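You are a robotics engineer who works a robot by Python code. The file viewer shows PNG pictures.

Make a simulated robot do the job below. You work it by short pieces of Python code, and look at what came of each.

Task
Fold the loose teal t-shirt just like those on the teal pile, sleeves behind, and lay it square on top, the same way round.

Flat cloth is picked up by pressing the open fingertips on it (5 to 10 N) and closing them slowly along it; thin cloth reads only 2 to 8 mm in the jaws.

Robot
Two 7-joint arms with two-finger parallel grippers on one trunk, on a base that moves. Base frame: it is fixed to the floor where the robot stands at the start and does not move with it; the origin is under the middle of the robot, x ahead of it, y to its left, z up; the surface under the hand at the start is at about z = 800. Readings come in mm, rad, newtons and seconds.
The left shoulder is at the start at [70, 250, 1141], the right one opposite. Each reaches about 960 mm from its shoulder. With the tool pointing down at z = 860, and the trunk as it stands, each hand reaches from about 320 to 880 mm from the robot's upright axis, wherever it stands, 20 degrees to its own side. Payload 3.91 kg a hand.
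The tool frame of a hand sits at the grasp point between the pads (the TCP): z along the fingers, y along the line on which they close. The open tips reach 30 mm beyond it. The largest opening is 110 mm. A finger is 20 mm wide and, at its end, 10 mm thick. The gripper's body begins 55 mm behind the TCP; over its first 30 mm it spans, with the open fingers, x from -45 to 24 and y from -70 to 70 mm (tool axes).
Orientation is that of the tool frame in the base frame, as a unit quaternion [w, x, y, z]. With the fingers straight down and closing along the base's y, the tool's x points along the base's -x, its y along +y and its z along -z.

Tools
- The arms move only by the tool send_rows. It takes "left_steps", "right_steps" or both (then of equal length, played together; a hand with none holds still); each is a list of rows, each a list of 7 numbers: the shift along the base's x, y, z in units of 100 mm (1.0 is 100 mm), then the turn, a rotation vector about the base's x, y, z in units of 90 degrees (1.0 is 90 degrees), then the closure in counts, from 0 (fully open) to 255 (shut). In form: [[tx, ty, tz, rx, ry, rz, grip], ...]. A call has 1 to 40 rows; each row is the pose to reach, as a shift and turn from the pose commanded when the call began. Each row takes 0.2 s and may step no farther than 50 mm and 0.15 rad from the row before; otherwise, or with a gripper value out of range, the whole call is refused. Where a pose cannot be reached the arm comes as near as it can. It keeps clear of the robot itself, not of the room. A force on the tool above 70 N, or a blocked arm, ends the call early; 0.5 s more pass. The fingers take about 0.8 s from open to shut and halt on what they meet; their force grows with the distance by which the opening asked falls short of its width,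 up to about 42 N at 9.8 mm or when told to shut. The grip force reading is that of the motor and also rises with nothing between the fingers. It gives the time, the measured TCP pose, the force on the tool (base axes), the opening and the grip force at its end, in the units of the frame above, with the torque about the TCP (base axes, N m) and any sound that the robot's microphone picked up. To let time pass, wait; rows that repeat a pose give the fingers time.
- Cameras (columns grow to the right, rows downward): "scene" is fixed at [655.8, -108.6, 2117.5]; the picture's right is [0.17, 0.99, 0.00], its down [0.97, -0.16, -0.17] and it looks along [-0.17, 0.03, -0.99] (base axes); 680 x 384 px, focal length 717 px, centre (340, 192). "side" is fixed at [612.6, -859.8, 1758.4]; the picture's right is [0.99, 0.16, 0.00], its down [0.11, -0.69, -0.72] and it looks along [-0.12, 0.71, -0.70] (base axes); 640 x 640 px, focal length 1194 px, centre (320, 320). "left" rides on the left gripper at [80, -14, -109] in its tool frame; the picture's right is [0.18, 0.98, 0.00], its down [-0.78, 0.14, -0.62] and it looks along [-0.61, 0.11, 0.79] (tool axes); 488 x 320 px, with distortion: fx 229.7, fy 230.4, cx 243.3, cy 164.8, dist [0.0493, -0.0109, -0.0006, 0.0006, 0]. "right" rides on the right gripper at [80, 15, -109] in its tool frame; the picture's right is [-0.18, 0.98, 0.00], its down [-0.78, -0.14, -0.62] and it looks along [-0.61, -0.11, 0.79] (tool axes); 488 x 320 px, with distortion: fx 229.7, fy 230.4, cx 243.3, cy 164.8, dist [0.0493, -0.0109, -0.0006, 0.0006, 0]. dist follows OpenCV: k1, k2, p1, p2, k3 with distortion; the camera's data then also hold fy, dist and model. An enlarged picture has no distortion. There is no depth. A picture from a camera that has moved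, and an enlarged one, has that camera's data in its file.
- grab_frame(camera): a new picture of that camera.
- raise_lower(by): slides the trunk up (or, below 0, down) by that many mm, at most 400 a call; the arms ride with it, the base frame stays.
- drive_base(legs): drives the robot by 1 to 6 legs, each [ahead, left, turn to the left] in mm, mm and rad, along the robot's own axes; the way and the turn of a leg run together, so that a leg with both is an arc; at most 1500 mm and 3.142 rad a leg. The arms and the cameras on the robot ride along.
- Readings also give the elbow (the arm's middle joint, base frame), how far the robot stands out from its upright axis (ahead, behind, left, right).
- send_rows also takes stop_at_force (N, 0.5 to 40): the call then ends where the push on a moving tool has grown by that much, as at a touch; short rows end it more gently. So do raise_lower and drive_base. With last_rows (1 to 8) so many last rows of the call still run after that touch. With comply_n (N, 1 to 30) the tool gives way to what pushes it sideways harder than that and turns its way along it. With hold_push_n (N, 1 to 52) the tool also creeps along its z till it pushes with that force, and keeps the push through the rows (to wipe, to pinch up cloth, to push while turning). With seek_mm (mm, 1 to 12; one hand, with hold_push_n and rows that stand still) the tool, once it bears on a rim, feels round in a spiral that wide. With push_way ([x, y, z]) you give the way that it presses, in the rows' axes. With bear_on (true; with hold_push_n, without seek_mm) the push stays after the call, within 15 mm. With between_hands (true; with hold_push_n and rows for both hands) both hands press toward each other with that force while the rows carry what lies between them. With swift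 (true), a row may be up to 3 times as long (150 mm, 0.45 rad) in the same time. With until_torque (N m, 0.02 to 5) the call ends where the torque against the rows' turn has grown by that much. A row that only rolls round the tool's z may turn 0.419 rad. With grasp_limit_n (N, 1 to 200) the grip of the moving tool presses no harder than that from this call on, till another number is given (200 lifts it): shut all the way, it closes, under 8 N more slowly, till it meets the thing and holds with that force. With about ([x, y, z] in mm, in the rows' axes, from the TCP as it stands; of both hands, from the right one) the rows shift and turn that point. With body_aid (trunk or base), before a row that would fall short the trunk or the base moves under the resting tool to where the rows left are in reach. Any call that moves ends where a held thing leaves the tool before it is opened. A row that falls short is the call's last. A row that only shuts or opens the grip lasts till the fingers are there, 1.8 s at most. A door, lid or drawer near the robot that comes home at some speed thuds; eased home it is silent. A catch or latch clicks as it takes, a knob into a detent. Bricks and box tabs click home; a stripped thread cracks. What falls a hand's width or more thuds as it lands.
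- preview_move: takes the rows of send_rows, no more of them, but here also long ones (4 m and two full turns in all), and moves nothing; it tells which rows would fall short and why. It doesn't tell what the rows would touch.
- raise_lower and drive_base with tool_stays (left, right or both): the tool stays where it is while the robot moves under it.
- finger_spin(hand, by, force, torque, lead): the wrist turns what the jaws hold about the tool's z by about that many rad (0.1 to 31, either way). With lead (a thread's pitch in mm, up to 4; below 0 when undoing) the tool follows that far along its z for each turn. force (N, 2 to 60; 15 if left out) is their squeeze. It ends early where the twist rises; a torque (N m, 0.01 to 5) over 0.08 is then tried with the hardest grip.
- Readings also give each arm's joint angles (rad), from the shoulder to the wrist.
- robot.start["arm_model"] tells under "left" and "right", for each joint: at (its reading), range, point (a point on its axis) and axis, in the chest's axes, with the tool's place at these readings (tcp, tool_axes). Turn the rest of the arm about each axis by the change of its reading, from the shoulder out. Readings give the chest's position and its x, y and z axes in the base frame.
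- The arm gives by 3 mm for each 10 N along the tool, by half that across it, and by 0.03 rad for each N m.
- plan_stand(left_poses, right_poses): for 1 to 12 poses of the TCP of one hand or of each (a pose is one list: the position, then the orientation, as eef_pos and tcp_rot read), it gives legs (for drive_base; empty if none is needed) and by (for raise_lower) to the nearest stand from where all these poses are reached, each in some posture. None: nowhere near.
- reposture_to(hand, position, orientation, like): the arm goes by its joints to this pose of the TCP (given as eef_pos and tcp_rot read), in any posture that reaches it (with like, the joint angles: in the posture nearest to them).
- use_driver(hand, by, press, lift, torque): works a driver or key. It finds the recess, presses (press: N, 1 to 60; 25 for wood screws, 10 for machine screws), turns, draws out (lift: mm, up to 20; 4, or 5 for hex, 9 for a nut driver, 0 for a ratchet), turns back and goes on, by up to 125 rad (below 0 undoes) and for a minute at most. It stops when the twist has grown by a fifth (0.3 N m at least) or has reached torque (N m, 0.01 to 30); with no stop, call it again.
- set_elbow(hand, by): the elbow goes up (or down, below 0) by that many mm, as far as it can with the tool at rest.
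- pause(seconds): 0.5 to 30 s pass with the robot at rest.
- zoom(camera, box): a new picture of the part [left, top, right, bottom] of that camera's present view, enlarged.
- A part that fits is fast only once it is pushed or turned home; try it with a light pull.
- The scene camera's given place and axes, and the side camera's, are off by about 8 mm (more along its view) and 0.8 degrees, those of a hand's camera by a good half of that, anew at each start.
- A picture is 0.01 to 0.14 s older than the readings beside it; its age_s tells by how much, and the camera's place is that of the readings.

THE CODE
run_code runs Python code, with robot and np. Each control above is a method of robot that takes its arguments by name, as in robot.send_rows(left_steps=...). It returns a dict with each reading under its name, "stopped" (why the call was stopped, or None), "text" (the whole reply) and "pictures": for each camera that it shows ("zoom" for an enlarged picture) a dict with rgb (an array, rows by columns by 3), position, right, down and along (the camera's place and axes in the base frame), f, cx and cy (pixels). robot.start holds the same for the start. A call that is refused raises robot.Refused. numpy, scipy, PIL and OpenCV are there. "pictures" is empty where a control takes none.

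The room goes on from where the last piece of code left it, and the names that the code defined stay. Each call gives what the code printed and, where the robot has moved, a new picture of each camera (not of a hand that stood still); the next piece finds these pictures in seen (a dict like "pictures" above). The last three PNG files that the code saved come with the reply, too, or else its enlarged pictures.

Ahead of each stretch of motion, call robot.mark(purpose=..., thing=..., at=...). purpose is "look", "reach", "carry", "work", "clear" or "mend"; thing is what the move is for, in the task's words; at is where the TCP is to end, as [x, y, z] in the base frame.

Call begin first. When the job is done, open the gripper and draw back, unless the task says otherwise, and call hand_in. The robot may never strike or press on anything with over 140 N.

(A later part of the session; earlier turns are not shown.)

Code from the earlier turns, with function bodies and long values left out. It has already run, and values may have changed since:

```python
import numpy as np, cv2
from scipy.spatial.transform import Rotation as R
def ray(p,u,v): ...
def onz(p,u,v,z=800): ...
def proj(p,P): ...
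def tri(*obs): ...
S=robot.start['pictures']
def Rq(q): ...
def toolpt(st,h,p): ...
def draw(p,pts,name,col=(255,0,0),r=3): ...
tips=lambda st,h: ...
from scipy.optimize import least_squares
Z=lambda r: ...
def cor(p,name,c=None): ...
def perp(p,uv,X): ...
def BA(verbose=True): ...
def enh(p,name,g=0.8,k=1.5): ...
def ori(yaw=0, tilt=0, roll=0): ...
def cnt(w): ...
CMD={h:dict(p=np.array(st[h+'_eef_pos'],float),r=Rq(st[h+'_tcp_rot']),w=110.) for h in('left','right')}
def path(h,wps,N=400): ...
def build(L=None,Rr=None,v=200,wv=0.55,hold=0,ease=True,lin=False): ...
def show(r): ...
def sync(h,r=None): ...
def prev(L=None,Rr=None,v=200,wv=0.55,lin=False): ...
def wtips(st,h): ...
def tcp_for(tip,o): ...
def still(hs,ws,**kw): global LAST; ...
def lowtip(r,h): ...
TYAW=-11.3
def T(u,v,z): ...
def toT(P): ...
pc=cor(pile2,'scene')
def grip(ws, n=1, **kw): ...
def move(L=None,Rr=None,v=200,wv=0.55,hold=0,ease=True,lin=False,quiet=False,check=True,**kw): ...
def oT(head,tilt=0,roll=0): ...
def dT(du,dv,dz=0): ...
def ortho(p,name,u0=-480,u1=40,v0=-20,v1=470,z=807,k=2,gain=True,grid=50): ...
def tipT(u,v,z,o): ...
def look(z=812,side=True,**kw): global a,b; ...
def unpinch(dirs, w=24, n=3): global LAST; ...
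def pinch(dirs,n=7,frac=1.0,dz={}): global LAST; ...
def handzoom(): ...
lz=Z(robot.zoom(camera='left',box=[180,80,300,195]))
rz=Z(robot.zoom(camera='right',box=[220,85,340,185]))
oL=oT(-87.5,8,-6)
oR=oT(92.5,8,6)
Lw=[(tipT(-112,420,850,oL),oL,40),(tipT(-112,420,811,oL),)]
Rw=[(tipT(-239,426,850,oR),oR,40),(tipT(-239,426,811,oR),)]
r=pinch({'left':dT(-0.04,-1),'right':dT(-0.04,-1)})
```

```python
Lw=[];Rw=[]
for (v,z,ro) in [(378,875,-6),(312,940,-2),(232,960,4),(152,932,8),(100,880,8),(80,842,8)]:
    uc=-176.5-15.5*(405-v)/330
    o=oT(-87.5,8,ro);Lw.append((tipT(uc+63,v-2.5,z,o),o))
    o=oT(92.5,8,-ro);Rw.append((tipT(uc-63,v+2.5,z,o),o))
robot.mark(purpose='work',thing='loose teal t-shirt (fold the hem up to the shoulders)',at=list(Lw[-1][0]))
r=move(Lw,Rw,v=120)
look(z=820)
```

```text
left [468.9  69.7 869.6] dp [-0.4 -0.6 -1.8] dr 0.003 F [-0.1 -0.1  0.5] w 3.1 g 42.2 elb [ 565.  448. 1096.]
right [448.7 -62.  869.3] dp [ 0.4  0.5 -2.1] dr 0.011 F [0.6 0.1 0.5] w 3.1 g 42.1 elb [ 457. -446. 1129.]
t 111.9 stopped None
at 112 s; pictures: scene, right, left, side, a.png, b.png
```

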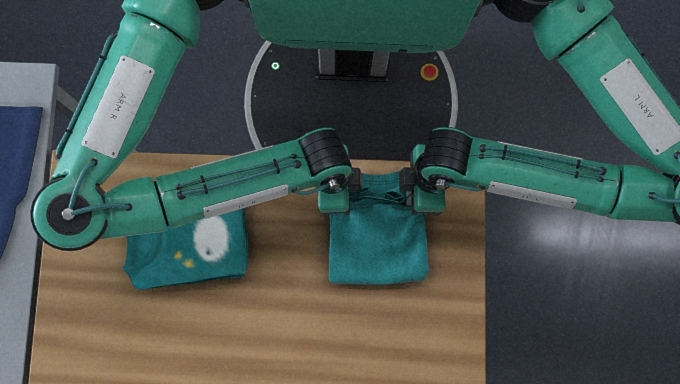

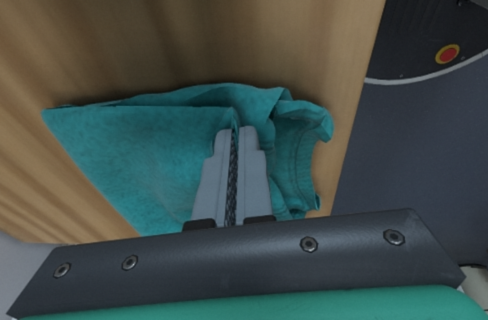

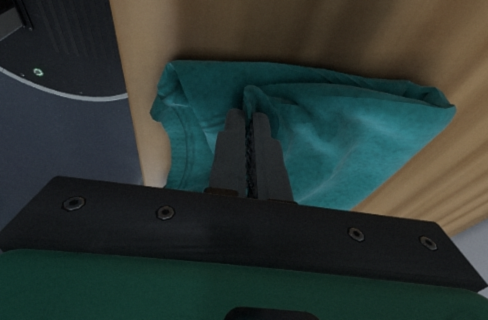

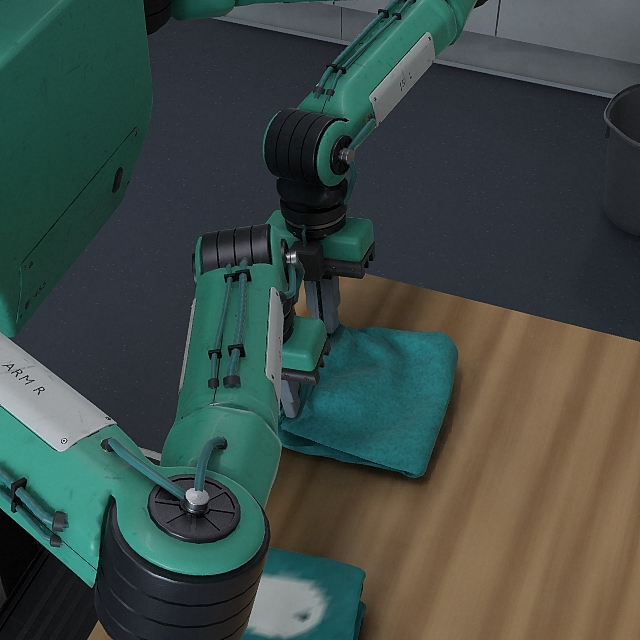

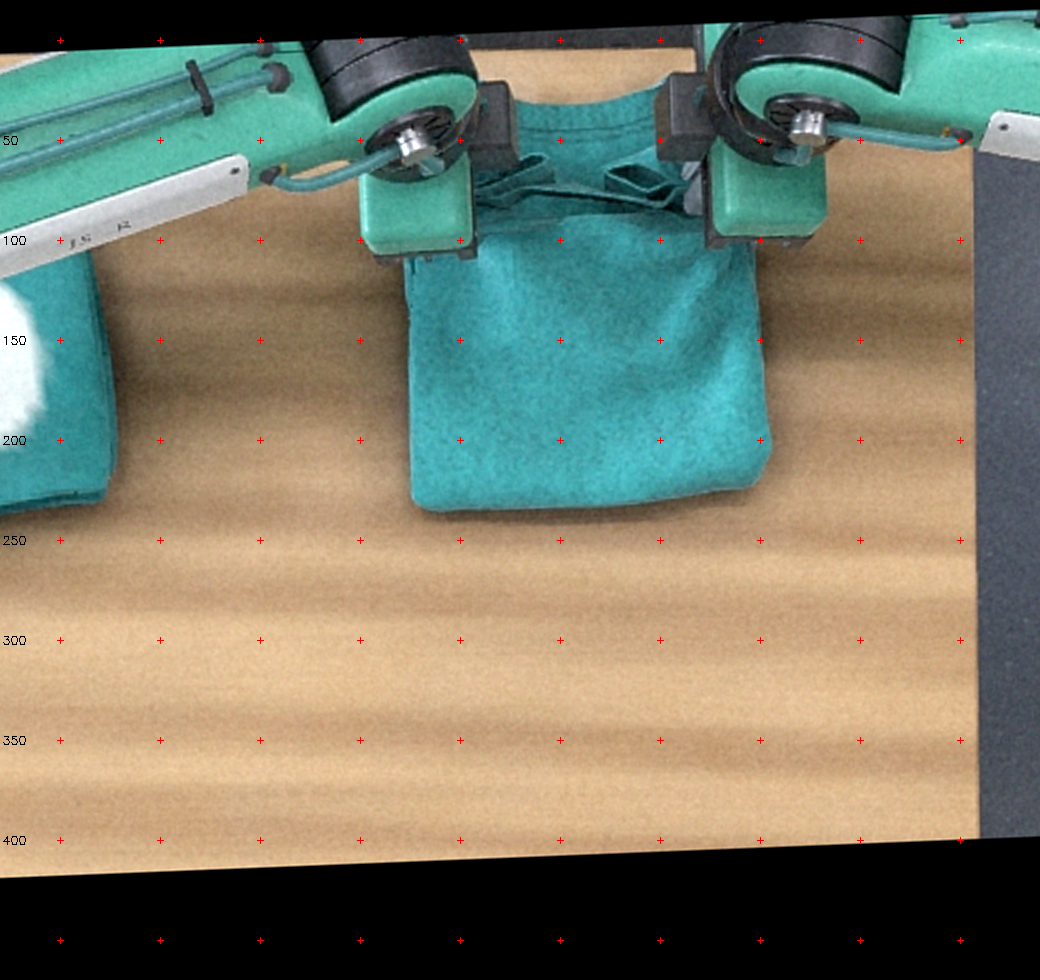

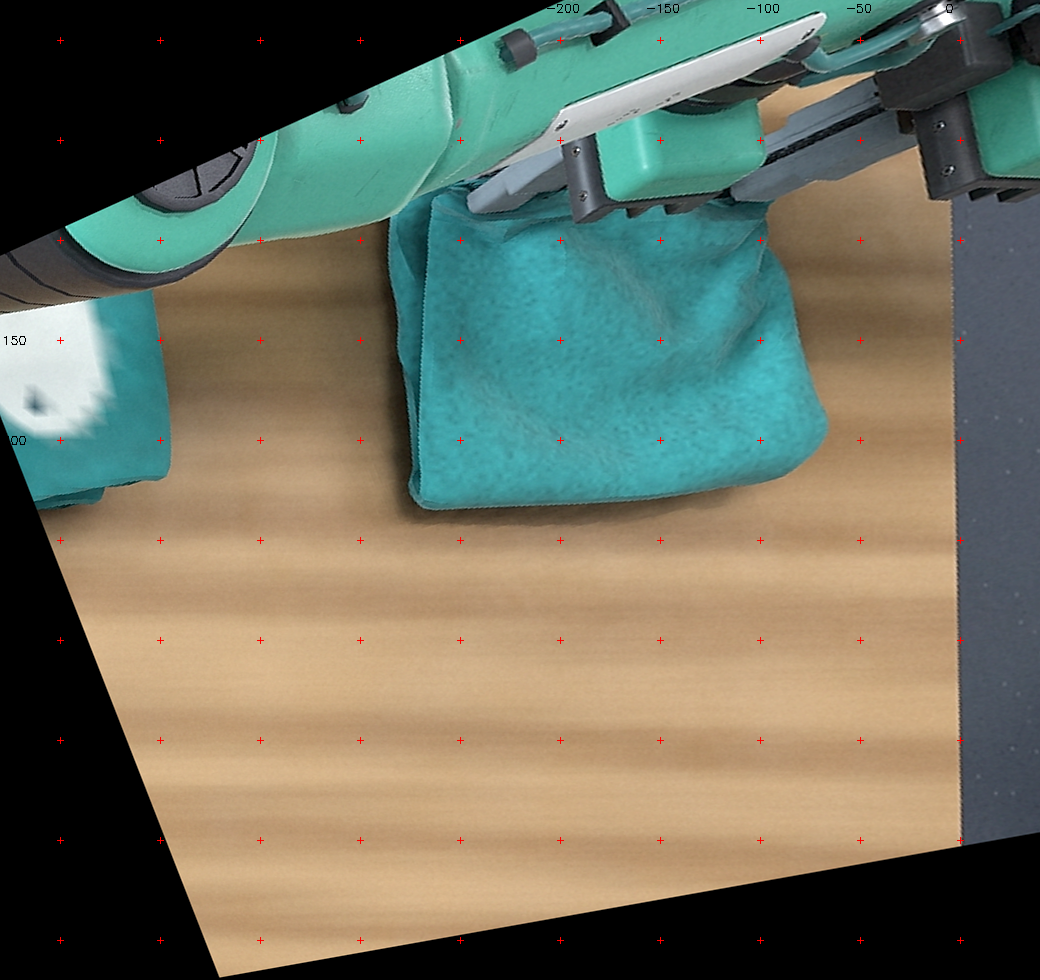

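```python
def stayT(h,u,v,z,o,w):
    s=1 if h=='left' else -1
    return T(u,v,z)-o.apply([0,s*max(w,3)/2,30])
oL0=oT(-89,8,0);oR0=oT(91,8,0);oL=oT(-89,8,7);oR=oT(91,8,-7)
robot.mark(purpose='work',thing='loose teal t-shirt (lay the hem on the shoulders)',at=list(stayT('left',-128,71,826,oL0,3)))
r=move([(stayT('left',-128,71,826,oL0,3),oL0)],[(stayT('right',-255,72,827,oR0,3),oR0)],v=50)
robot.mark(purpose='reach',thing='collar end of the folded teal t-shirt (all layers)',at=list(stayT('left',-128,71,818,oL,62)))
CMD['left']['w']=CMD['right']['w']=3
Lw=[(stayT('left',-128,71,827,oL0,62),oL0,62),(stayT('left',-128,71,819,oL,62),oL)]
Rw=[(stayT('right',-255,72,828,oR0,62),oR0,62),(stayT('right',-255,72,819,oR,62),oR)]
r=move(Lw,Rw,v=35,wv=0.3,lin=True)
r=still(['left','right'],{'left':[62]*6,'right':[62]*6},hold_push_n=4.5)
for h in('left','right'): print(h,[toT(toolpt(r,h,[0,y,30])) for y in(-31,31)])
```

```text
left [465.3  71.9 853.9] dp [-0.5 -0.  -1.8] dr 0.001 F [-0.1 -0.2  0.7] w 3.1 g 41.8 elb [ 559.9  453.1 1089. ]
right [440.9 -59.8 854.4] dp [ 0.5  1.2 -2.3] dr 0.007 F [0.1 0.1 0.5] w 3.1 g 42.4 elb [ 453.9 -450.1 1114. ]
t 113.2 stopped None
Traceback (most recent call last):
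  File "code52", line 11, in <module>
    r=move(Lw,Rw,v=35,wv=0.3,lin=True)
  File "code30", line 7, in move
    if 'every row' not in t: raise Exception('PREVIEW: '+t)
                             ^^^^^^^^^^^^^^^^^^^^^^^^^^^^^^
Exception: PREVIEW: left hand would fall short: row 9 (row 9: joint 4 at its end (1 is at the shoulder); short by 3.0 mm and 0.035 rad; the last pose is in reach with the trunk moved by 50.0 mm; with body_aid the robot looks for a place from which the rows are in reach)
at 113 s; pictures: scene, right, left, side
```

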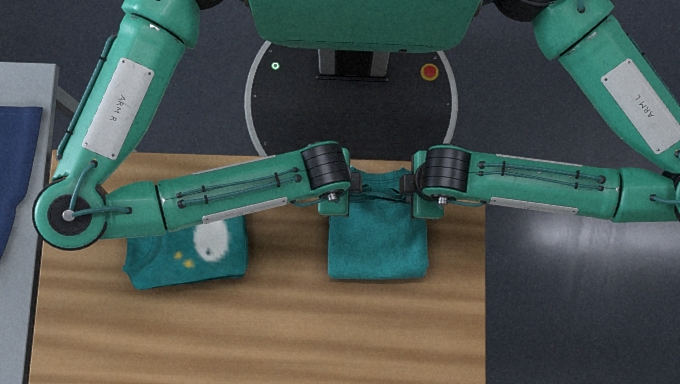

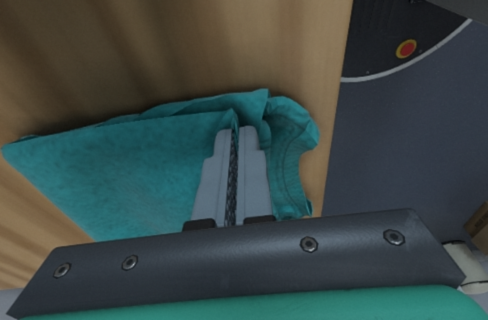

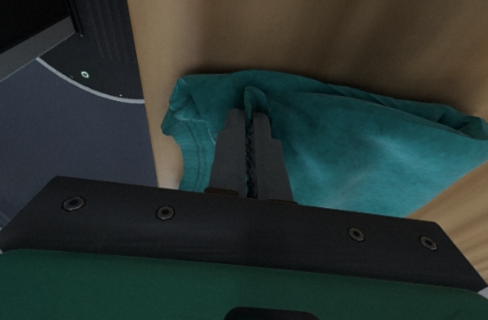

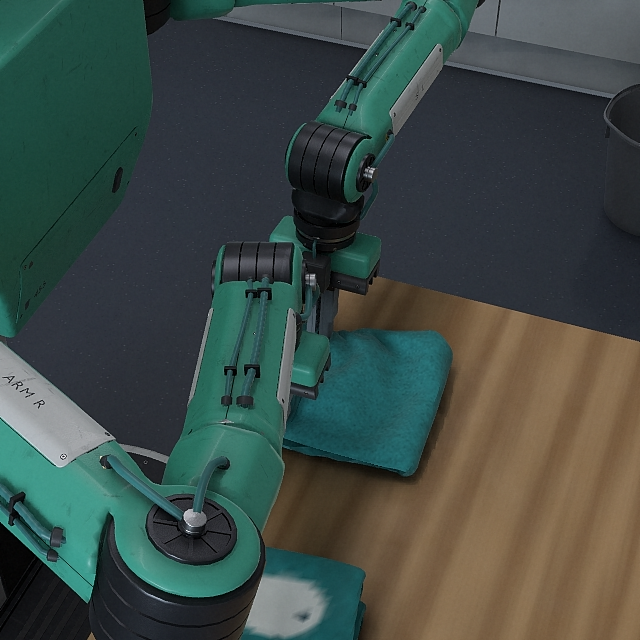

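```python
CMD['left']['w']=CMD['right']['w']=0
r=robot.raise_lower(by=80,tool_stays='both');LAST=r;show(r)
sync('left');sync('right')
CMD['left']['w']=CMD['right']['w']=3
r=move(Lw,Rw,v=35,wv=0.3,lin=True)
r=still(['left','right'],{'left':[62]*6,'right':[62]*6},hold_push_n=4.5)
for h in('left','right'): print(h,[toT(toolpt(r,h,[0,y,30])) for y in(-31,31)])
handzoom()
```

```text
left [465.5  71.7 853.4] dp [-0.3 -0.2 -2.3] dr 0.001 F [-0.1 -0.5  0.7] w 3.1 g 42.0 elb [ 554.9  448.2 1126.2]
right [441.1 -60.3 854.4] dp [ 0.7  0.7 -2.3] dr 0.005 F [0.2 0.2 0.3] w 3.1 g 42.3 elb [ 451.9 -443.  1146.1]
t 115.2 stopped None
left [433.4  77.5 844.7] dp [-0.1 -0.3 -0. ] dr 0.007 F [-0.4 -0.4  0.7] w 61.9 g 0.1 elb [ 550.   445.1 1103. ]
right [407.7 -54.6 845.2] dp [-0.4  0.5  0.5] dr 0.007 F [0.2 0.  0.6] w 61.9 g 0.2 elb [ 456.8 -426.1 1125.1]
t 117.2 stopped None
left [433.7  76.8 838.7] dp [0. 0. 0.] dr 0.000 F [-0.3  0.3  1.5] w 61.9 g 0.0 elb [ 549.   443.1 1098.9]
right [408.6 -53.8 839.3] dp [0. 0. 0.] dr 0.000 F [ 0.  -0.1  1.5] w 61.9 g 0.0 elb [ 457.  -425.1 1121.1]
t 118.9 stopped None
left [array([-130.1,    9.7,  805.6]), array([-128.8,   71.3,  812.8])]
right [array([-253.8,   72.2,  813.4]), array([-254.8,   10.6,  806.1])]
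at 120 s; pictures: scene, right, left, side, a.png, b.png
```

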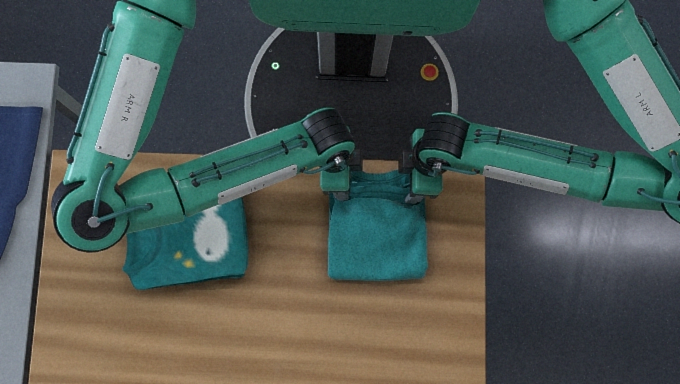

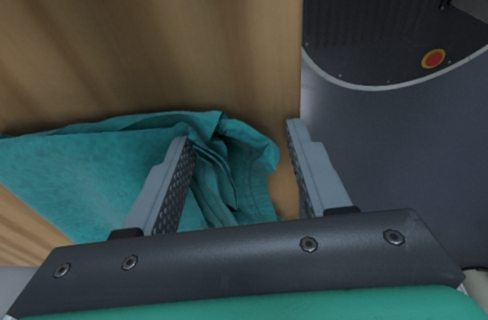

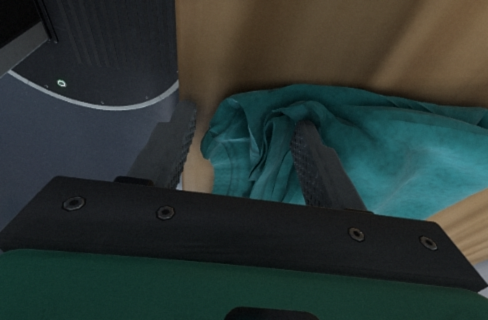

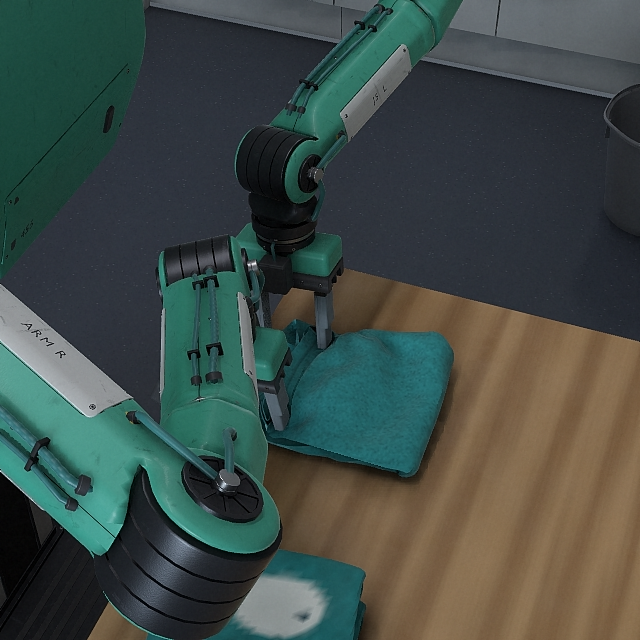

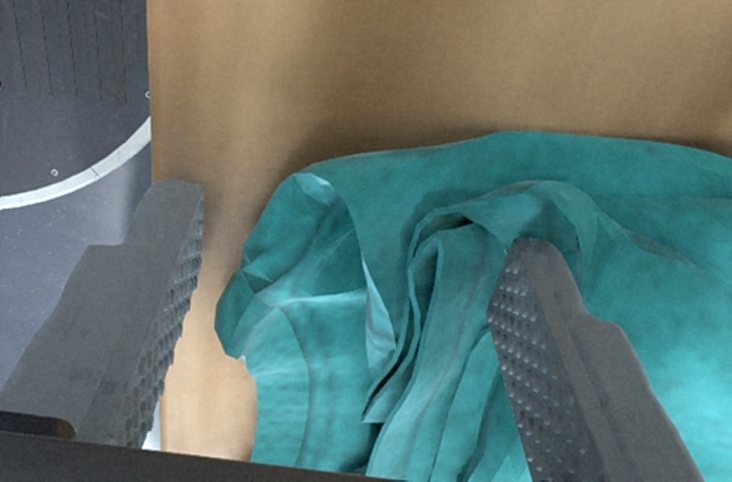

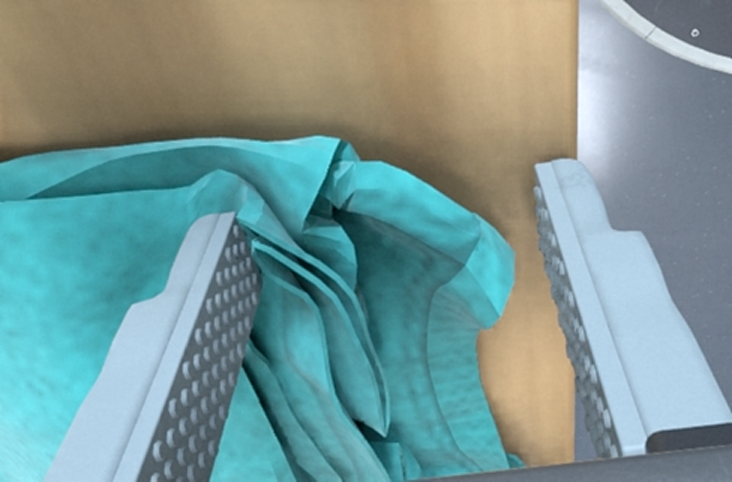

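```python
r=pinch({'left':dT(0.02,1,0.03),'right':dT(0.02,1,0.03)},n=10)
handzoom();print(toT(toolpt(r,'left',[0,0,30])),toT(toolpt(r,'right',[0,0,30])))
```

```text
left [462.4  72.  840.2] dp [0.1 0.3 0.6] dr 0.006 F [-1.9 -0.5  4.9] w 8.8 g 6.7 elb [ 551.   448.  1110.2]
right [436.7 -59.4 841.9] dp [-0.5 -0.5  1.7] dr 0.011 F [-1.   1.2  4.7] w 7.7 g 34.9 elb [ 453.  -435.  1131.9]
t 122.6 stopped None
[-128.7   69.6  810.7] [-254.    70.1  812.4]
at 123 s; pictures: scene, right, left, side, a.png, b.png
```

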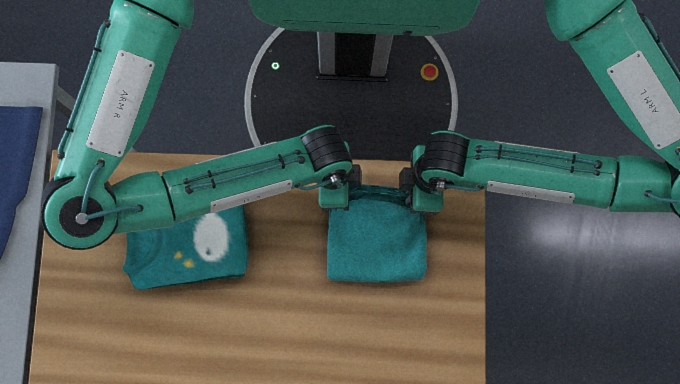

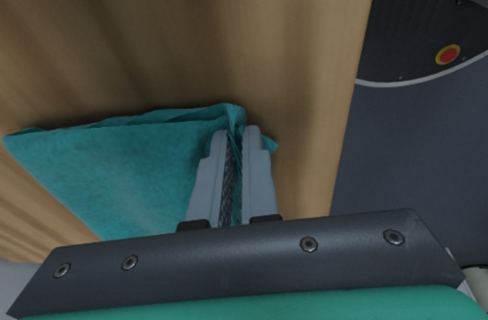

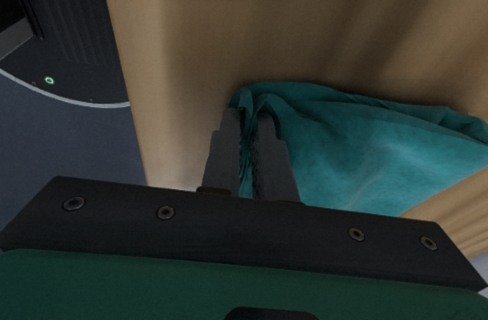

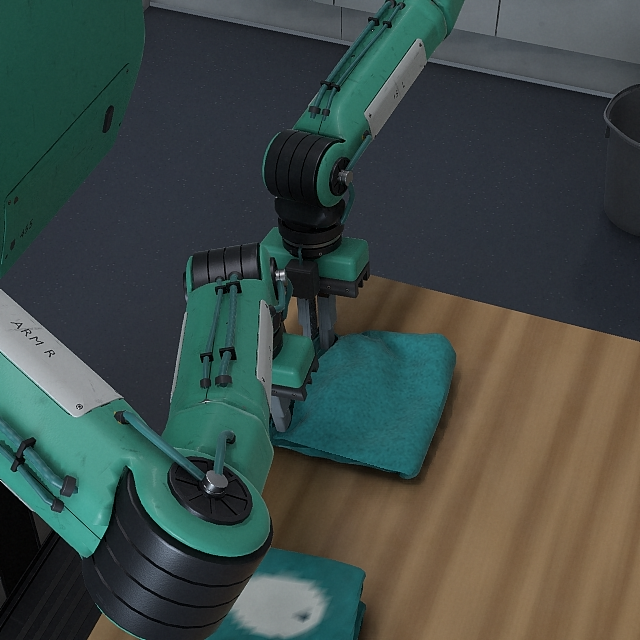

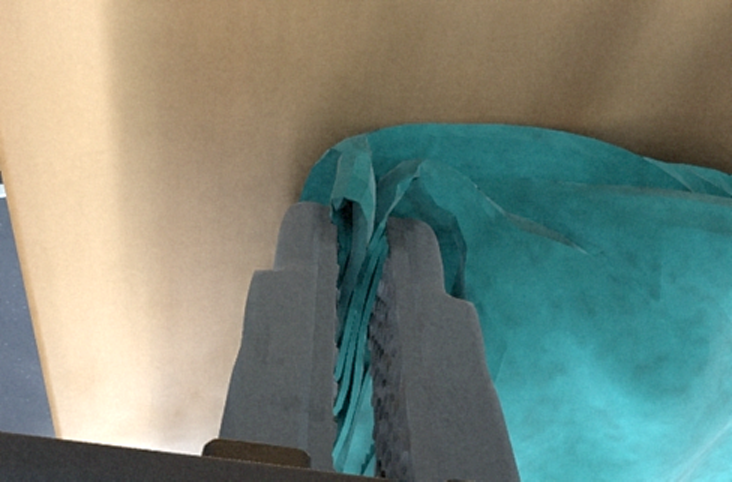

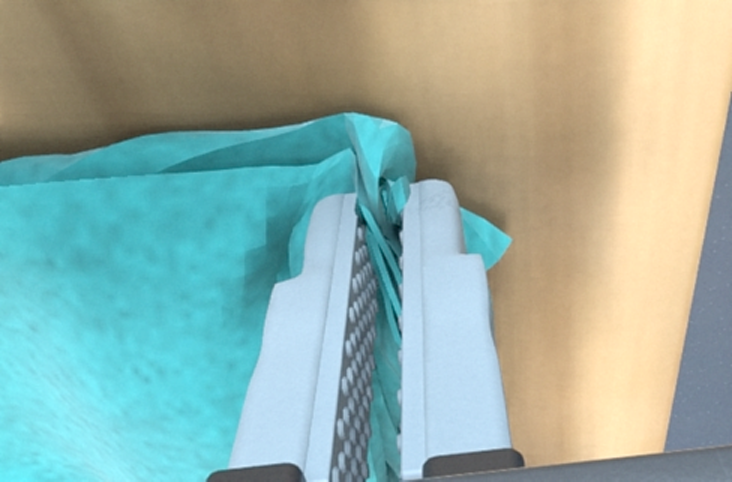

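```python
Lw=[];Rw=[]
for (v,z,ro,uc) in [(92,885,3,-191.5),(150,970,0,-195),(185,1060,0,-215)]:
    o=oT(-89,8,ro);Lw.append((tipT(uc+63,v,z,o),o))
    o=oT(91,8,-ro);Rw.append((tipT(uc-63,v+0.5,z,o),o))
robot.mark(purpose='carry',thing='folded teal t-shirt',at=list(Lw[-1][0]))
r=move(Lw,Rw,v=110)
a=Z(robot.zoom(camera='left',box=[100,0,400,200]));enh(a,'a.png',k=1.8)
b=Z(robot.zoom(camera='right',box=[90,20,390,220]));enh(b,'b.png',k=1.8)
c=Z(robot.zoom(camera='side',box=[280,180,580,480]));enh(c,'c.png',k=1.5)
```

```text
left [ 575.3   25.5 1089. ] dp [ 0.9 -0.3 -0.7] dr 0.007 F [-0.4 -0.6  0. ] w 8.0 g 5.3 elb [ 578.   423.  1261.1]
right [ 548.6 -106.2 1089.9] dp [-0.1 -0.1  0.2] dr 0.007 F [0.2 0.5 0.3] w 7.7 g 34.5 elb [ 423.  -485.1 1285. ]
t 126.5 stopped None
at 127 s; pictures: scene, right, left, side, a.png, b.png, c.png
```

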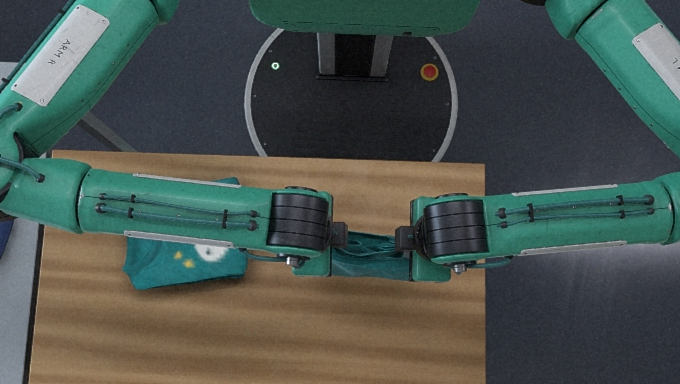

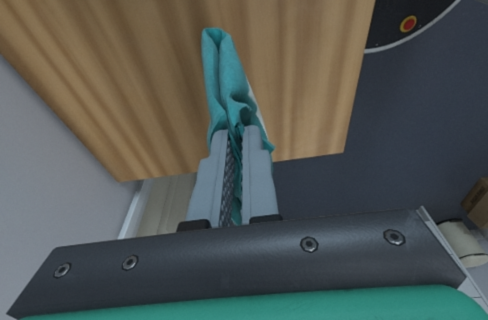

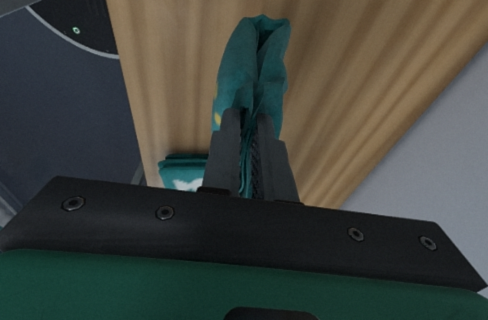

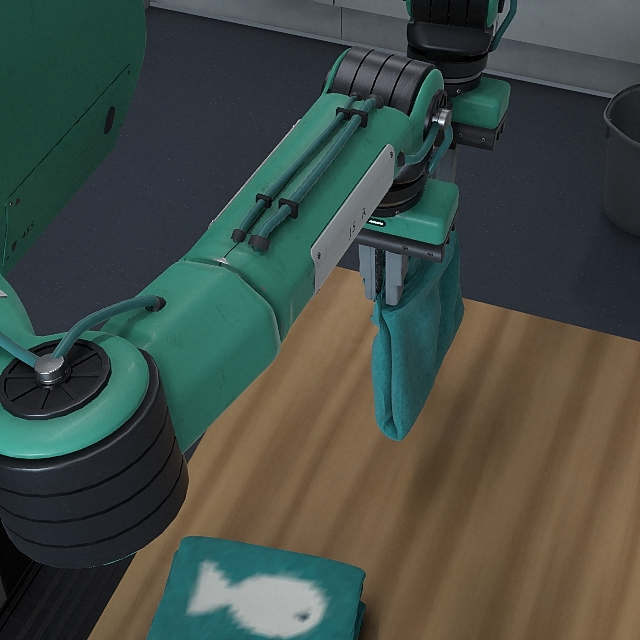

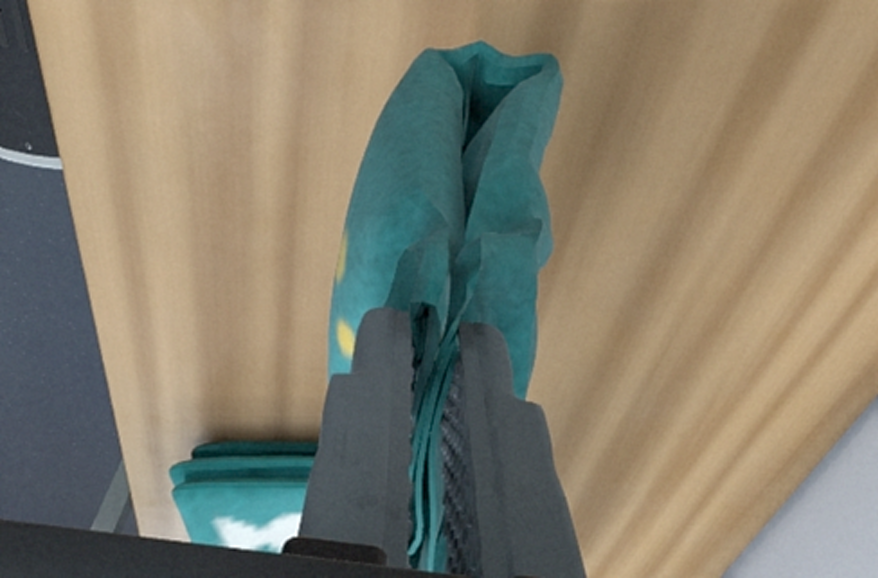

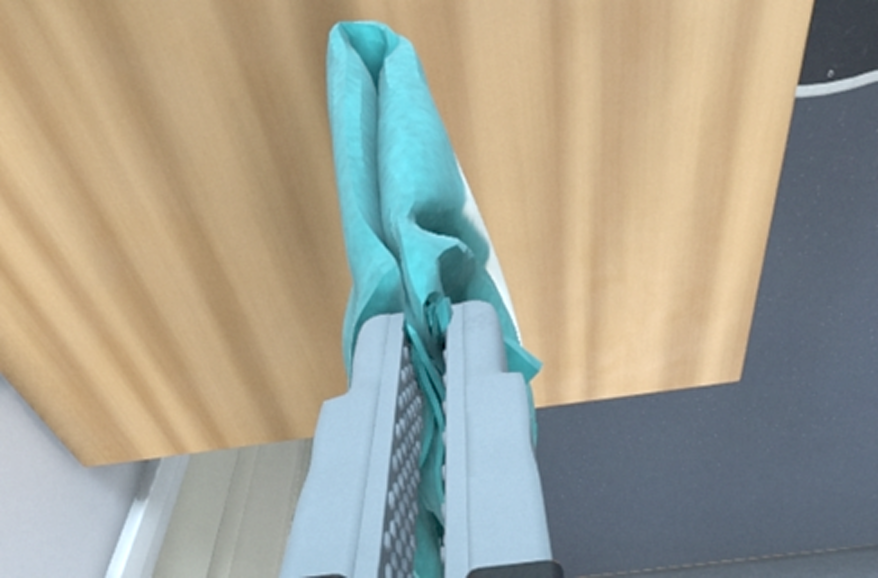

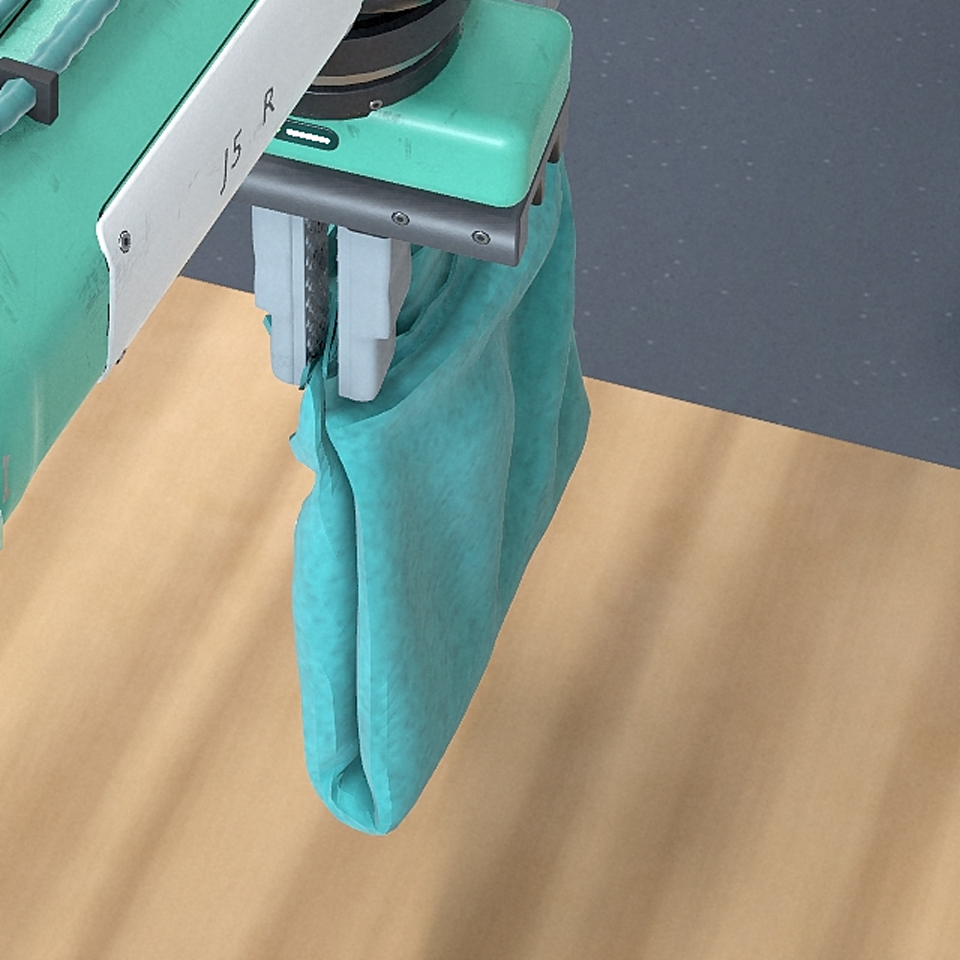

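```python
X,e=tri((cor(c,'side'),375/1.5,830/1.5),(cor(b,'right'),358/1.8,24/1.8));print('bottom R',toT(X),e)
print('tips',toT(toolpt(LAST,'right',[0,0,30])))
print('grey leg',[toT(onz(cor(S['scene'],'scene'),58,88,z)) for z in(800,700,550)])
PY=-2.3  # pile yaw in the base frame
PA=np.array([-np.sin(np.radians(PY)),np.cos(np.radians(PY)),0]);PW=np.array([np.cos(np.radians(PY)),np.sin(np.radians(PY)),0])
PF=np.array([479.,-241,0])   # middle of the pile's fold edge
def pair(c,hd,roll,half=63,tilt=8):
    # c: middle between the finger tips; hd: base yaw of the way the hem side faces; roll>0: fingers lean that way
    left=np.array([-np.sin(np.radians(hd)),np.cos(np.radians(hd)),0])
    oL=ori(hd-90,tilt,roll);oR=ori(hd+90,tilt,-roll)
    return (tcp_for(np.array(c)+half*left,oL),oL),(tcp_for(np.array(c)-half*left,oR),oR)
def onp(s,z,w=0): return PF-PA*s+PW*w+np.array([0,0,z])
HD=PY-90
keys=[pair(onp(30,1040),HD,-25),pair(onp(110,980),HD,-35),pair(onp(162,880),HD,-42),pair(onp(230,900),HD,-42)]
def pose(k):
    q=k[1].as_quat();return [float(x) for x in list(k[0])+[q[3],q[0],q[1],q[2]]]
print(robot.plan_stand(left_poses=[pose(k[0]) for k in keys],right_poses=[pose(k[1]) for k in keys])['text'])
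print(keys[2][0][1].apply([0,0,1]),keys[2][0][0],keys[2][1][0])
```

```text
bottom R [-300.8  211.3  899.6] [1.8, 1.8]
tips [-278.   185.6 1060.2]
grey leg [array([-806.3, -114.3,  800. ]), array([-847.6, -145.1,  700. ]), array([-909.5, -191.2,  550. ])]
legs: [[75.0, -225.0, 0.0], [0.0, 0.0, -0.524]]
by: 0.0
[-0.1  0.7 -0.7] [ 538.8 -425.4  902.1] [ 404.6 -420.   902.1]
at 127 s; pictures: scene, side
```

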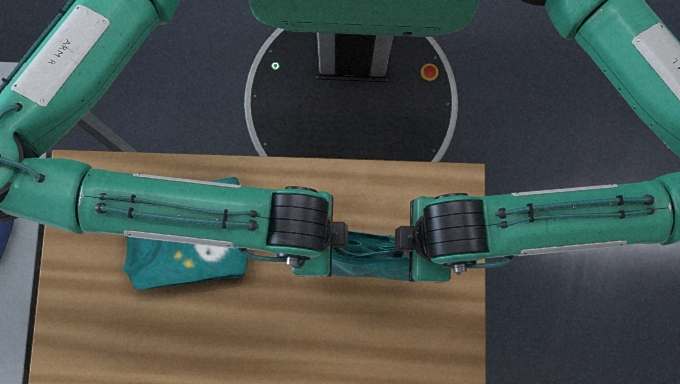

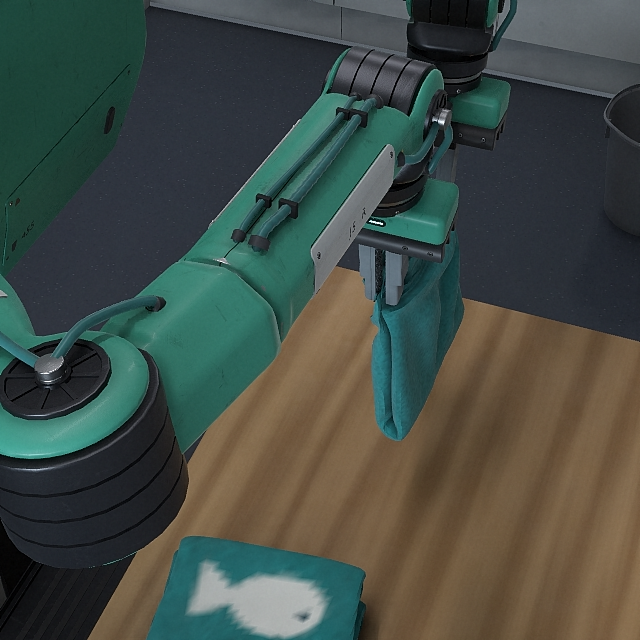

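```python
AM=robot.start['arm_model']
def fk(h,q):
    m=AM[h];p=np.array(m['tcp'],float);Rm=np.array(m['tool_axes'],float).T
    for j in range(6,-1,-1):
        ax=np.array(m['axis'][j]);ax/=np.linalg.norm(ax);Rj=R.from_rotvec(ax*(q[j]-m['at'][j])).as_matrix();o=np.array(m['point'][j])
        p=o+Rj@(p-o);Rm=Rj@Rm
    return p,Rm
def ik(h,P,O,ch,q0):
    cp,cR=ch;Pt=cR.T@(P-cp);Ot=cR.T@O.as_matrix();rg=np.array(AM[h]['range']);mid=rg.mean(1);hw=(rg[:,1]-rg[:,0])/2
    def f(q):
        p,Rm=fk(h,q);return np.r_[(p-Pt),R.from_matrix(Rm@Ot.T).as_rotvec()*300,1.0*((q-mid)/hw)**4,0.5*(q-q0)]
    o=least_squares(f,np.clip(q0,rg[:,0]+1e-3,rg[:,1]-1e-3),bounds=(rg[:,0],rg[:,1]),max_nfev=40)
    return o.x,np.linalg.norm(o.fun[:6]),np.minimum(o.x-rg[:,0],rg[:,1]-o.x)
def chest(u,v,hd,z=1221):
    cR=R.from_euler('z',hd+TYAW,degrees=True).as_matrix();return T(u,v,z)+cR@np.array([4.2,0,0]),cR
cp=np.array(LAST['chest position']);cA=np.array(LAST['chest axes']).T
for h in('left','right'): print(cp+cA@fk(h,np.array(LAST[h+'_joint angles']))[0],LAST[h+'_eef_pos'])
for roll in(-42,-32):
  keys=[pair(T(-330,175,1060),TYAW-40,-10),pair(onp(30,1040),HD,-22),pair(onp(110,980),HD,roll*.85),pair(onp(162,880),HD,roll),pair(onp(215,895),HD,roll)]
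  for (u,v,hd) in[(-465,-207,-30),(-420,-250,-30),(-420,-280,-25),(-380,-240,-45),(-300,-230,-50),(-430,-240,-15),(-400,-230,-35)]:
    out=[]
    for i,h in enumerate(('left','right')):
        q=np.array(LAST[h+'_joint angles']);worst=(9,0,0);err=0
        for k,key in enumerate(keys):
            q,e,mg=ik(h,key[i][0],key[i][1],chest(u,v,hd),q);err=max(err,e)
            if mg.min()<worst[0]: worst=(round(float(mg.min()),2),int(mg.argmin())+1,k)
        out.append((round(err,1),worst))
    print(roll,(u,v,hd),out)
```

```text
[ 570.8   26.8 1091.2] [575.3, 25.5, 1089.0]
[ 544.6 -104.9 1091.8] [548.6, -106.2, 1089.9]
-42 (-465, -207, -30) [(np.float64(0.0), (0.04, 4, 0)), (np.float64(0.0), (0.14, 2, 0))]
-42 (-420, -250, -30) [(np.float64(0.0), (0.17, 4, 0)), (np.float64(0.0), (0.23, 2, 0))]
-42 (-420, -280, -25) [(np.float64(0.0), (0.14, 6, 4)), (np.float64(0.0), (0.3, 2, 0))]
-42 (-380, -240, -45) [(np.float64(0.0), (0.02, 4, 0)), (np.float64(0.0), (0.09, 2, 0))]
-42 (-300, -230, -50) [(np.float64(0.0), (0.0, 4, 0)), (np.float64(0.0), (0.19, 2, 0))]
-42 (-430, -240, -15) [(np.float64(0.0), (0.09, 6, 4)), (np.float64(0.0), (0.16, 4, 2))]
-42 (-400, -230, -35) [(np.float64(0.0), (0.07, 4, 0)), (np.float64(0.0), (0.21, 2, 0))]
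-32 (-465, -207, -30) [(np.float64(0.0), (0.04, 4, 0)), (np.float64(0.0), (0.14, 2, 0))]
-32 (-420, -250, -30) [(np.float64(0.0), (0.17, 4, 0)), (np.float64(0.0), (0.23, 2, 0))]
-32 (-420, -280, -25) [(np.float64(0.0), (0.28, 6, 4)), (np.float64(0.0), (0.3, 2, 0))]
-32 (-380, -240, -45) [(np.float64(0.0), (0.02, 4, 0)), (np.float64(0.0), (0.09, 2, 0))]
-32 (-300, -230, -50) [(np.float64(0.0), (0.0, 4, 0)), (np.float64(0.0), (0.19, 2, 0))]
-32 (-430, -240, -15) [(np.float64(0.0), (0.22, 2, 4)), (np.float64(0.0), (0.14, 4, 2))]
-32 (-400, -230, -35) [(np.float64(0.0), (0.07, 4, 0)), (np.float64(0.0), (0.21, 2, 0))]
at 127 s; pictures: none, as the robot has not moved
```

```python
for h in('left','right'):
    q=np.array(LAST[h+'_joint angles'])
    for s in(0.33,0.66,1):
        q,e,mg=ik(h,CMD[h]['p'],CMD[h]['r'],chest(-240-180*s,-282,-26*s),q);print(h,s,round(e,1),np.round(mg,2).tolist())
print(LAST['robot x, y, heading'],toT([98.5,26.5,0]))
```

```text
left 0.33 0.0 [1.21, 1.44, 0.95, 0.26, 1.11, 0.54, 2.81]
left 0.66 0.0 [1.22, 1.12, 1.0, 0.15, 1.1, 0.46, 2.67]
left 1 0.0 [1.47, 0.66, 1.25, 0.11, 1.06, 0.44, 2.42]
right 0.33 0.0 [1.2, 0.6, 0.94, 0.69, 1.09, 0.64, 2.87]
right 0.66 0.0 [1.21, 0.29, 0.96, 0.93, 1.07, 0.64, 2.8]
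right 1 11.1 [1.22, 0.0, 0.99, 1.15, 1.07, 0.63, 2.72]
[98.5, 26.5, -0.198] [-240.4 -281.9    0. ]
at 127 s; pictures: none, as the robot has not moved
```

```python
for roll in(-38,-30):
  keys=[pair(onp(30,1040),HD,-20),pair(onp(110,980),HD,roll*.85),pair(onp(162,880),HD,roll),pair(onp(215,895),HD,roll*0.8)]
  for (u,v,hd) in[(-380,-280,-20),(-380,-260,-20),(-350,-260,-25),(-330,-250,-30),(-400,-260,-15),(-400,-270,-24)]:
    out=[]
    for i,h in enumerate(('left','right')):
        q=np.array(LAST[h+'_joint angles']);worst=(9,0,0);err=0
        for k,key in enumerate(keys):
            q,e,mg=ik(h,key[i][0],key[i][1],chest(u,v,hd),q);err=max(err,e)
            if mg.min()<worst[0]: worst=(round(float(mg.min()),2),int(mg.argmin())+1,k)
        out.append((round(float(err),1),worst))
    s,c_=np.sin(np.radians(hd)),np.cos(np.radians(hd))
    print(roll,(u,v,hd),out,'hands ->',round(u+467*s+25*c_),round(v+467*c_-25*s))
```

```text
-38 (-380, -280, -20) [(0.0, (0.19, 6, 2)), (0.0, (0.29, 4, 0))] hands -> -516 167
-38 (-380, -260, -20) [(0.0, (0.2, 6, 2)), (0.0, (0.24, 4, 0))] hands -> -516 187
-38 (-350, -260, -25) [(0.0, (0.21, 6, 2)), (0.0, (0.28, 4, 0))] hands -> -525 174
-38 (-330, -250, -30) [(0.0, (0.23, 6, 2)), (0.0, (0.31, 4, 0))] hands -> -542 167
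-38 (-400, -260, -15) [(0.0, (0.15, 2, 3)), (0.0, (0.19, 4, 0))] hands -> -497 198
-38 (-400, -270, -24) [(0.0, (0.25, 6, 2)), (0.0, (0.33, 4, 0))] hands -> -567 167
-30 (-380, -280, -20) [(0.0, (0.29, 2, 3)), (0.0, (0.29, 4, 0))] hands -> -516 167
-30 (-380, -260, -20) [(0.0, (0.3, 2, 3)), (0.0, (0.24, 4, 0))] hands -> -516 187
-30 (-350, -260, -25) [(0.0, (0.32, 6, 2)), (0.0, (0.28, 4, 0))] hands -> -525 174
-30 (-330, -250, -30) [(0.0, (0.34, 6, 0)), (0.0, (0.31, 4, 0))] hands -> -542 167
-30 (-400, -260, -15) [(0.0, (0.23, 2, 3)), (0.0, (0.19, 4, 1))] hands -> -497 198
-30 (-400, -270, -24) [(0.0, (0.33, 6, 0)), (0.0, (0.33, 4, 0))] hands -> -567 167
at 127 s; pictures: none, as the robot has not moved
```

```python
robot.mark(purpose='carry',thing='folded teal t-shirt',at=list(pair(onp(25,1045),HD,-22)[0][0]))
r=robot.drive_base(legs=[[34,-126,-0.349]]);LAST=r;sync('left');sync('right');show(r);print(r['robot x, y, heading'])
tl=toolpt(r,'left',[0,0,30]);tr=toolpt(r,'right',[0,0,30]);c0=(tl+tr)/2;d=tl-tr;hd0=np.degrees(np.arctan2(d[1],d[0]))-90
print(toT(c0),hd0,np.linalg.norm(d))
c1=onp(25,1045);Lw=[];Rw=[]
for s in(0.25,0.5,0.75,1):
    l_,r_=pair(c0+(c1-c0)*s,hd0+(HD-hd0)*s,-22*s);Lw.append(l_);Rw.append(r_)
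r=move(Lw,Rw,v=120,wv=0.45)
```

```text
left [ 530.8 -268.6 1088.7] dp [0. 0. 0.] dr 0.000 F [-0.9 -0.3 -0.2] w 8.0 g 4.7 elb [ 671.  102. 1260.]
right [ 461.  -383.5 1089.5] dp [0. 0. 0.] dr 0.000 F [0.2 0.7 0.2] w 7.7 g 34.2 elb [ 212.9 -695.  1285.1]
t 129.2 stopped None
[84.4, -103.8, -0.55]
[-508.2  177.  1059.4] -31.335889244712185 125.89434343131704
left [ 544.3 -280.2 1072.5] dp [-0.4 -0.4 -0. ] dr 0.002 F [-1.   0.4  0. ] w 8.0 g 4.9 elb [ 663.9    5.8 1279.1]
right [ 410.7 -274.3 1072.7] dp [0.3 0.1 0.2] dr 0.005 F [0.4 0.1 0.1] w 7.3 g 33.0 elb [ 236.2 -681.9 1278.1]
t 132.9 stopped None
at 133 s; pictures: scene, right, left, side
```

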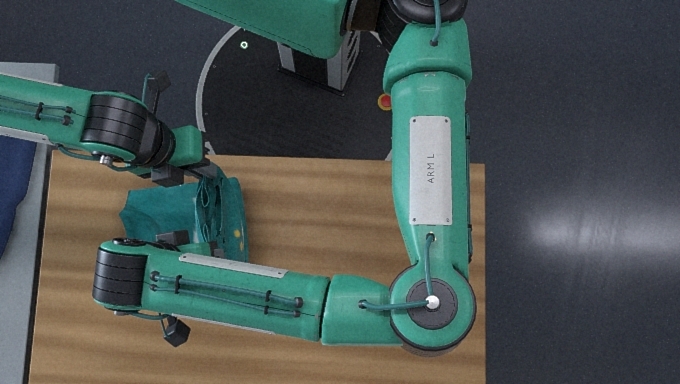

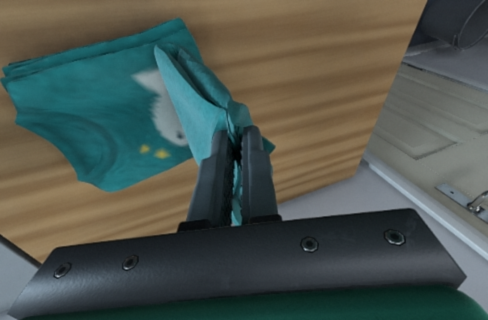

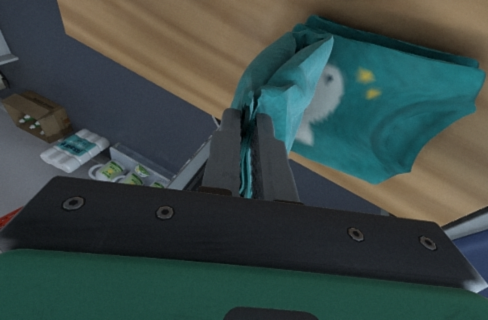

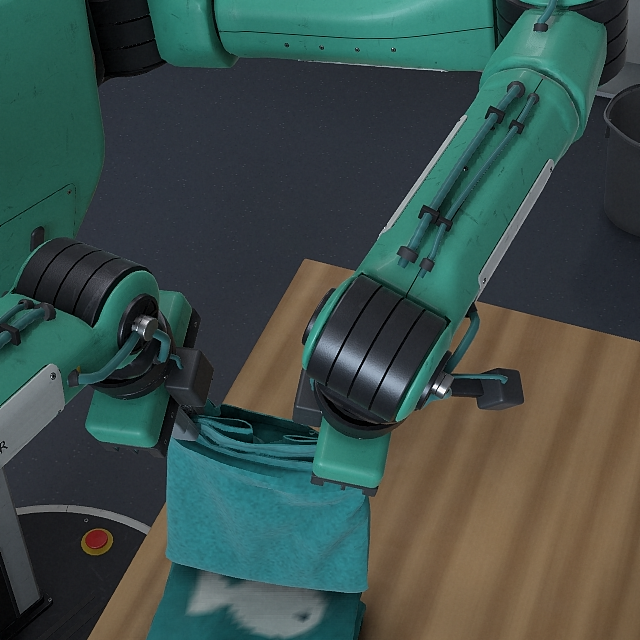

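```python
la=Z(robot.zoom(camera='left',box=[215,0,488,190]));enh(la,'a.png',k=2)
ra=Z(robot.zoom(camera='right',box=[0,10,285,200]));enh(ra,'b.png',k=2)
sa=Z(robot.zoom(camera='side',box=[130,380,390,640]));enh(sa,'c.png',k=1.5)
lc=cor(seen['left'],'left');rc=cor(seen['right'],'right');sd=cor(seen['side'],'side')
for nm,l_,r_ in[('dot big',(366,75),(161,154)),('dot small',(373,93),(145,150)),('col near',(411,171),(16,122)),('col far',(477,108),(80,180))]:
    print(nm,tri((lc,*l_),(rc,*r_)),onz(lc,*l_,863),onz(rc,*r_,863))
print([onz(pc,u/1.5,v/1.5,863) for u,v in[(527,423),(482,387),(218,206),(232,450)]])
print(tri((sd,167,558),(rc,155,47)),tri((sd,366,593),(lc,333,37)))
```

```text
dot big (array([ 528.6, -346.5,  863.2]), [0.2, 0.2]) [ 528.5 -346.7  863. ] [ 528.7 -346.4  863. ]
dot small (array([ 511.8, -362.8,  862.5]), [0.7, 0.7]) [ 511.9 -363.4  863. ] [ 511.4 -361.9  863. ]
col near (array([ 421.2, -461.2,  851.6]), [1.4, 1.4]) [ 428.2 -457.1  863. ] [ 417.3 -453.2  863. ]
col far (array([ 522.5, -464.2,  851.7]), [1.2, 1.2]) [ 526.1 -459.8  863. ] [ 514.8 -456.4  863. ]
[array([ 528.8, -343.4,  863. ]), array([ 512. , -359.2,  863. ]), array([ 424.1, -454.4,  863. ]), array([ 521.4, -459. ,  863. ])]
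(array([ 389.7, -286.1,  885.8]), [0.4, 0.4]) (array([ 565.4, -298.2,  898.1]), [1.1, 1.1])
at 133 s; pictures: a.png, b.png, c.png
```

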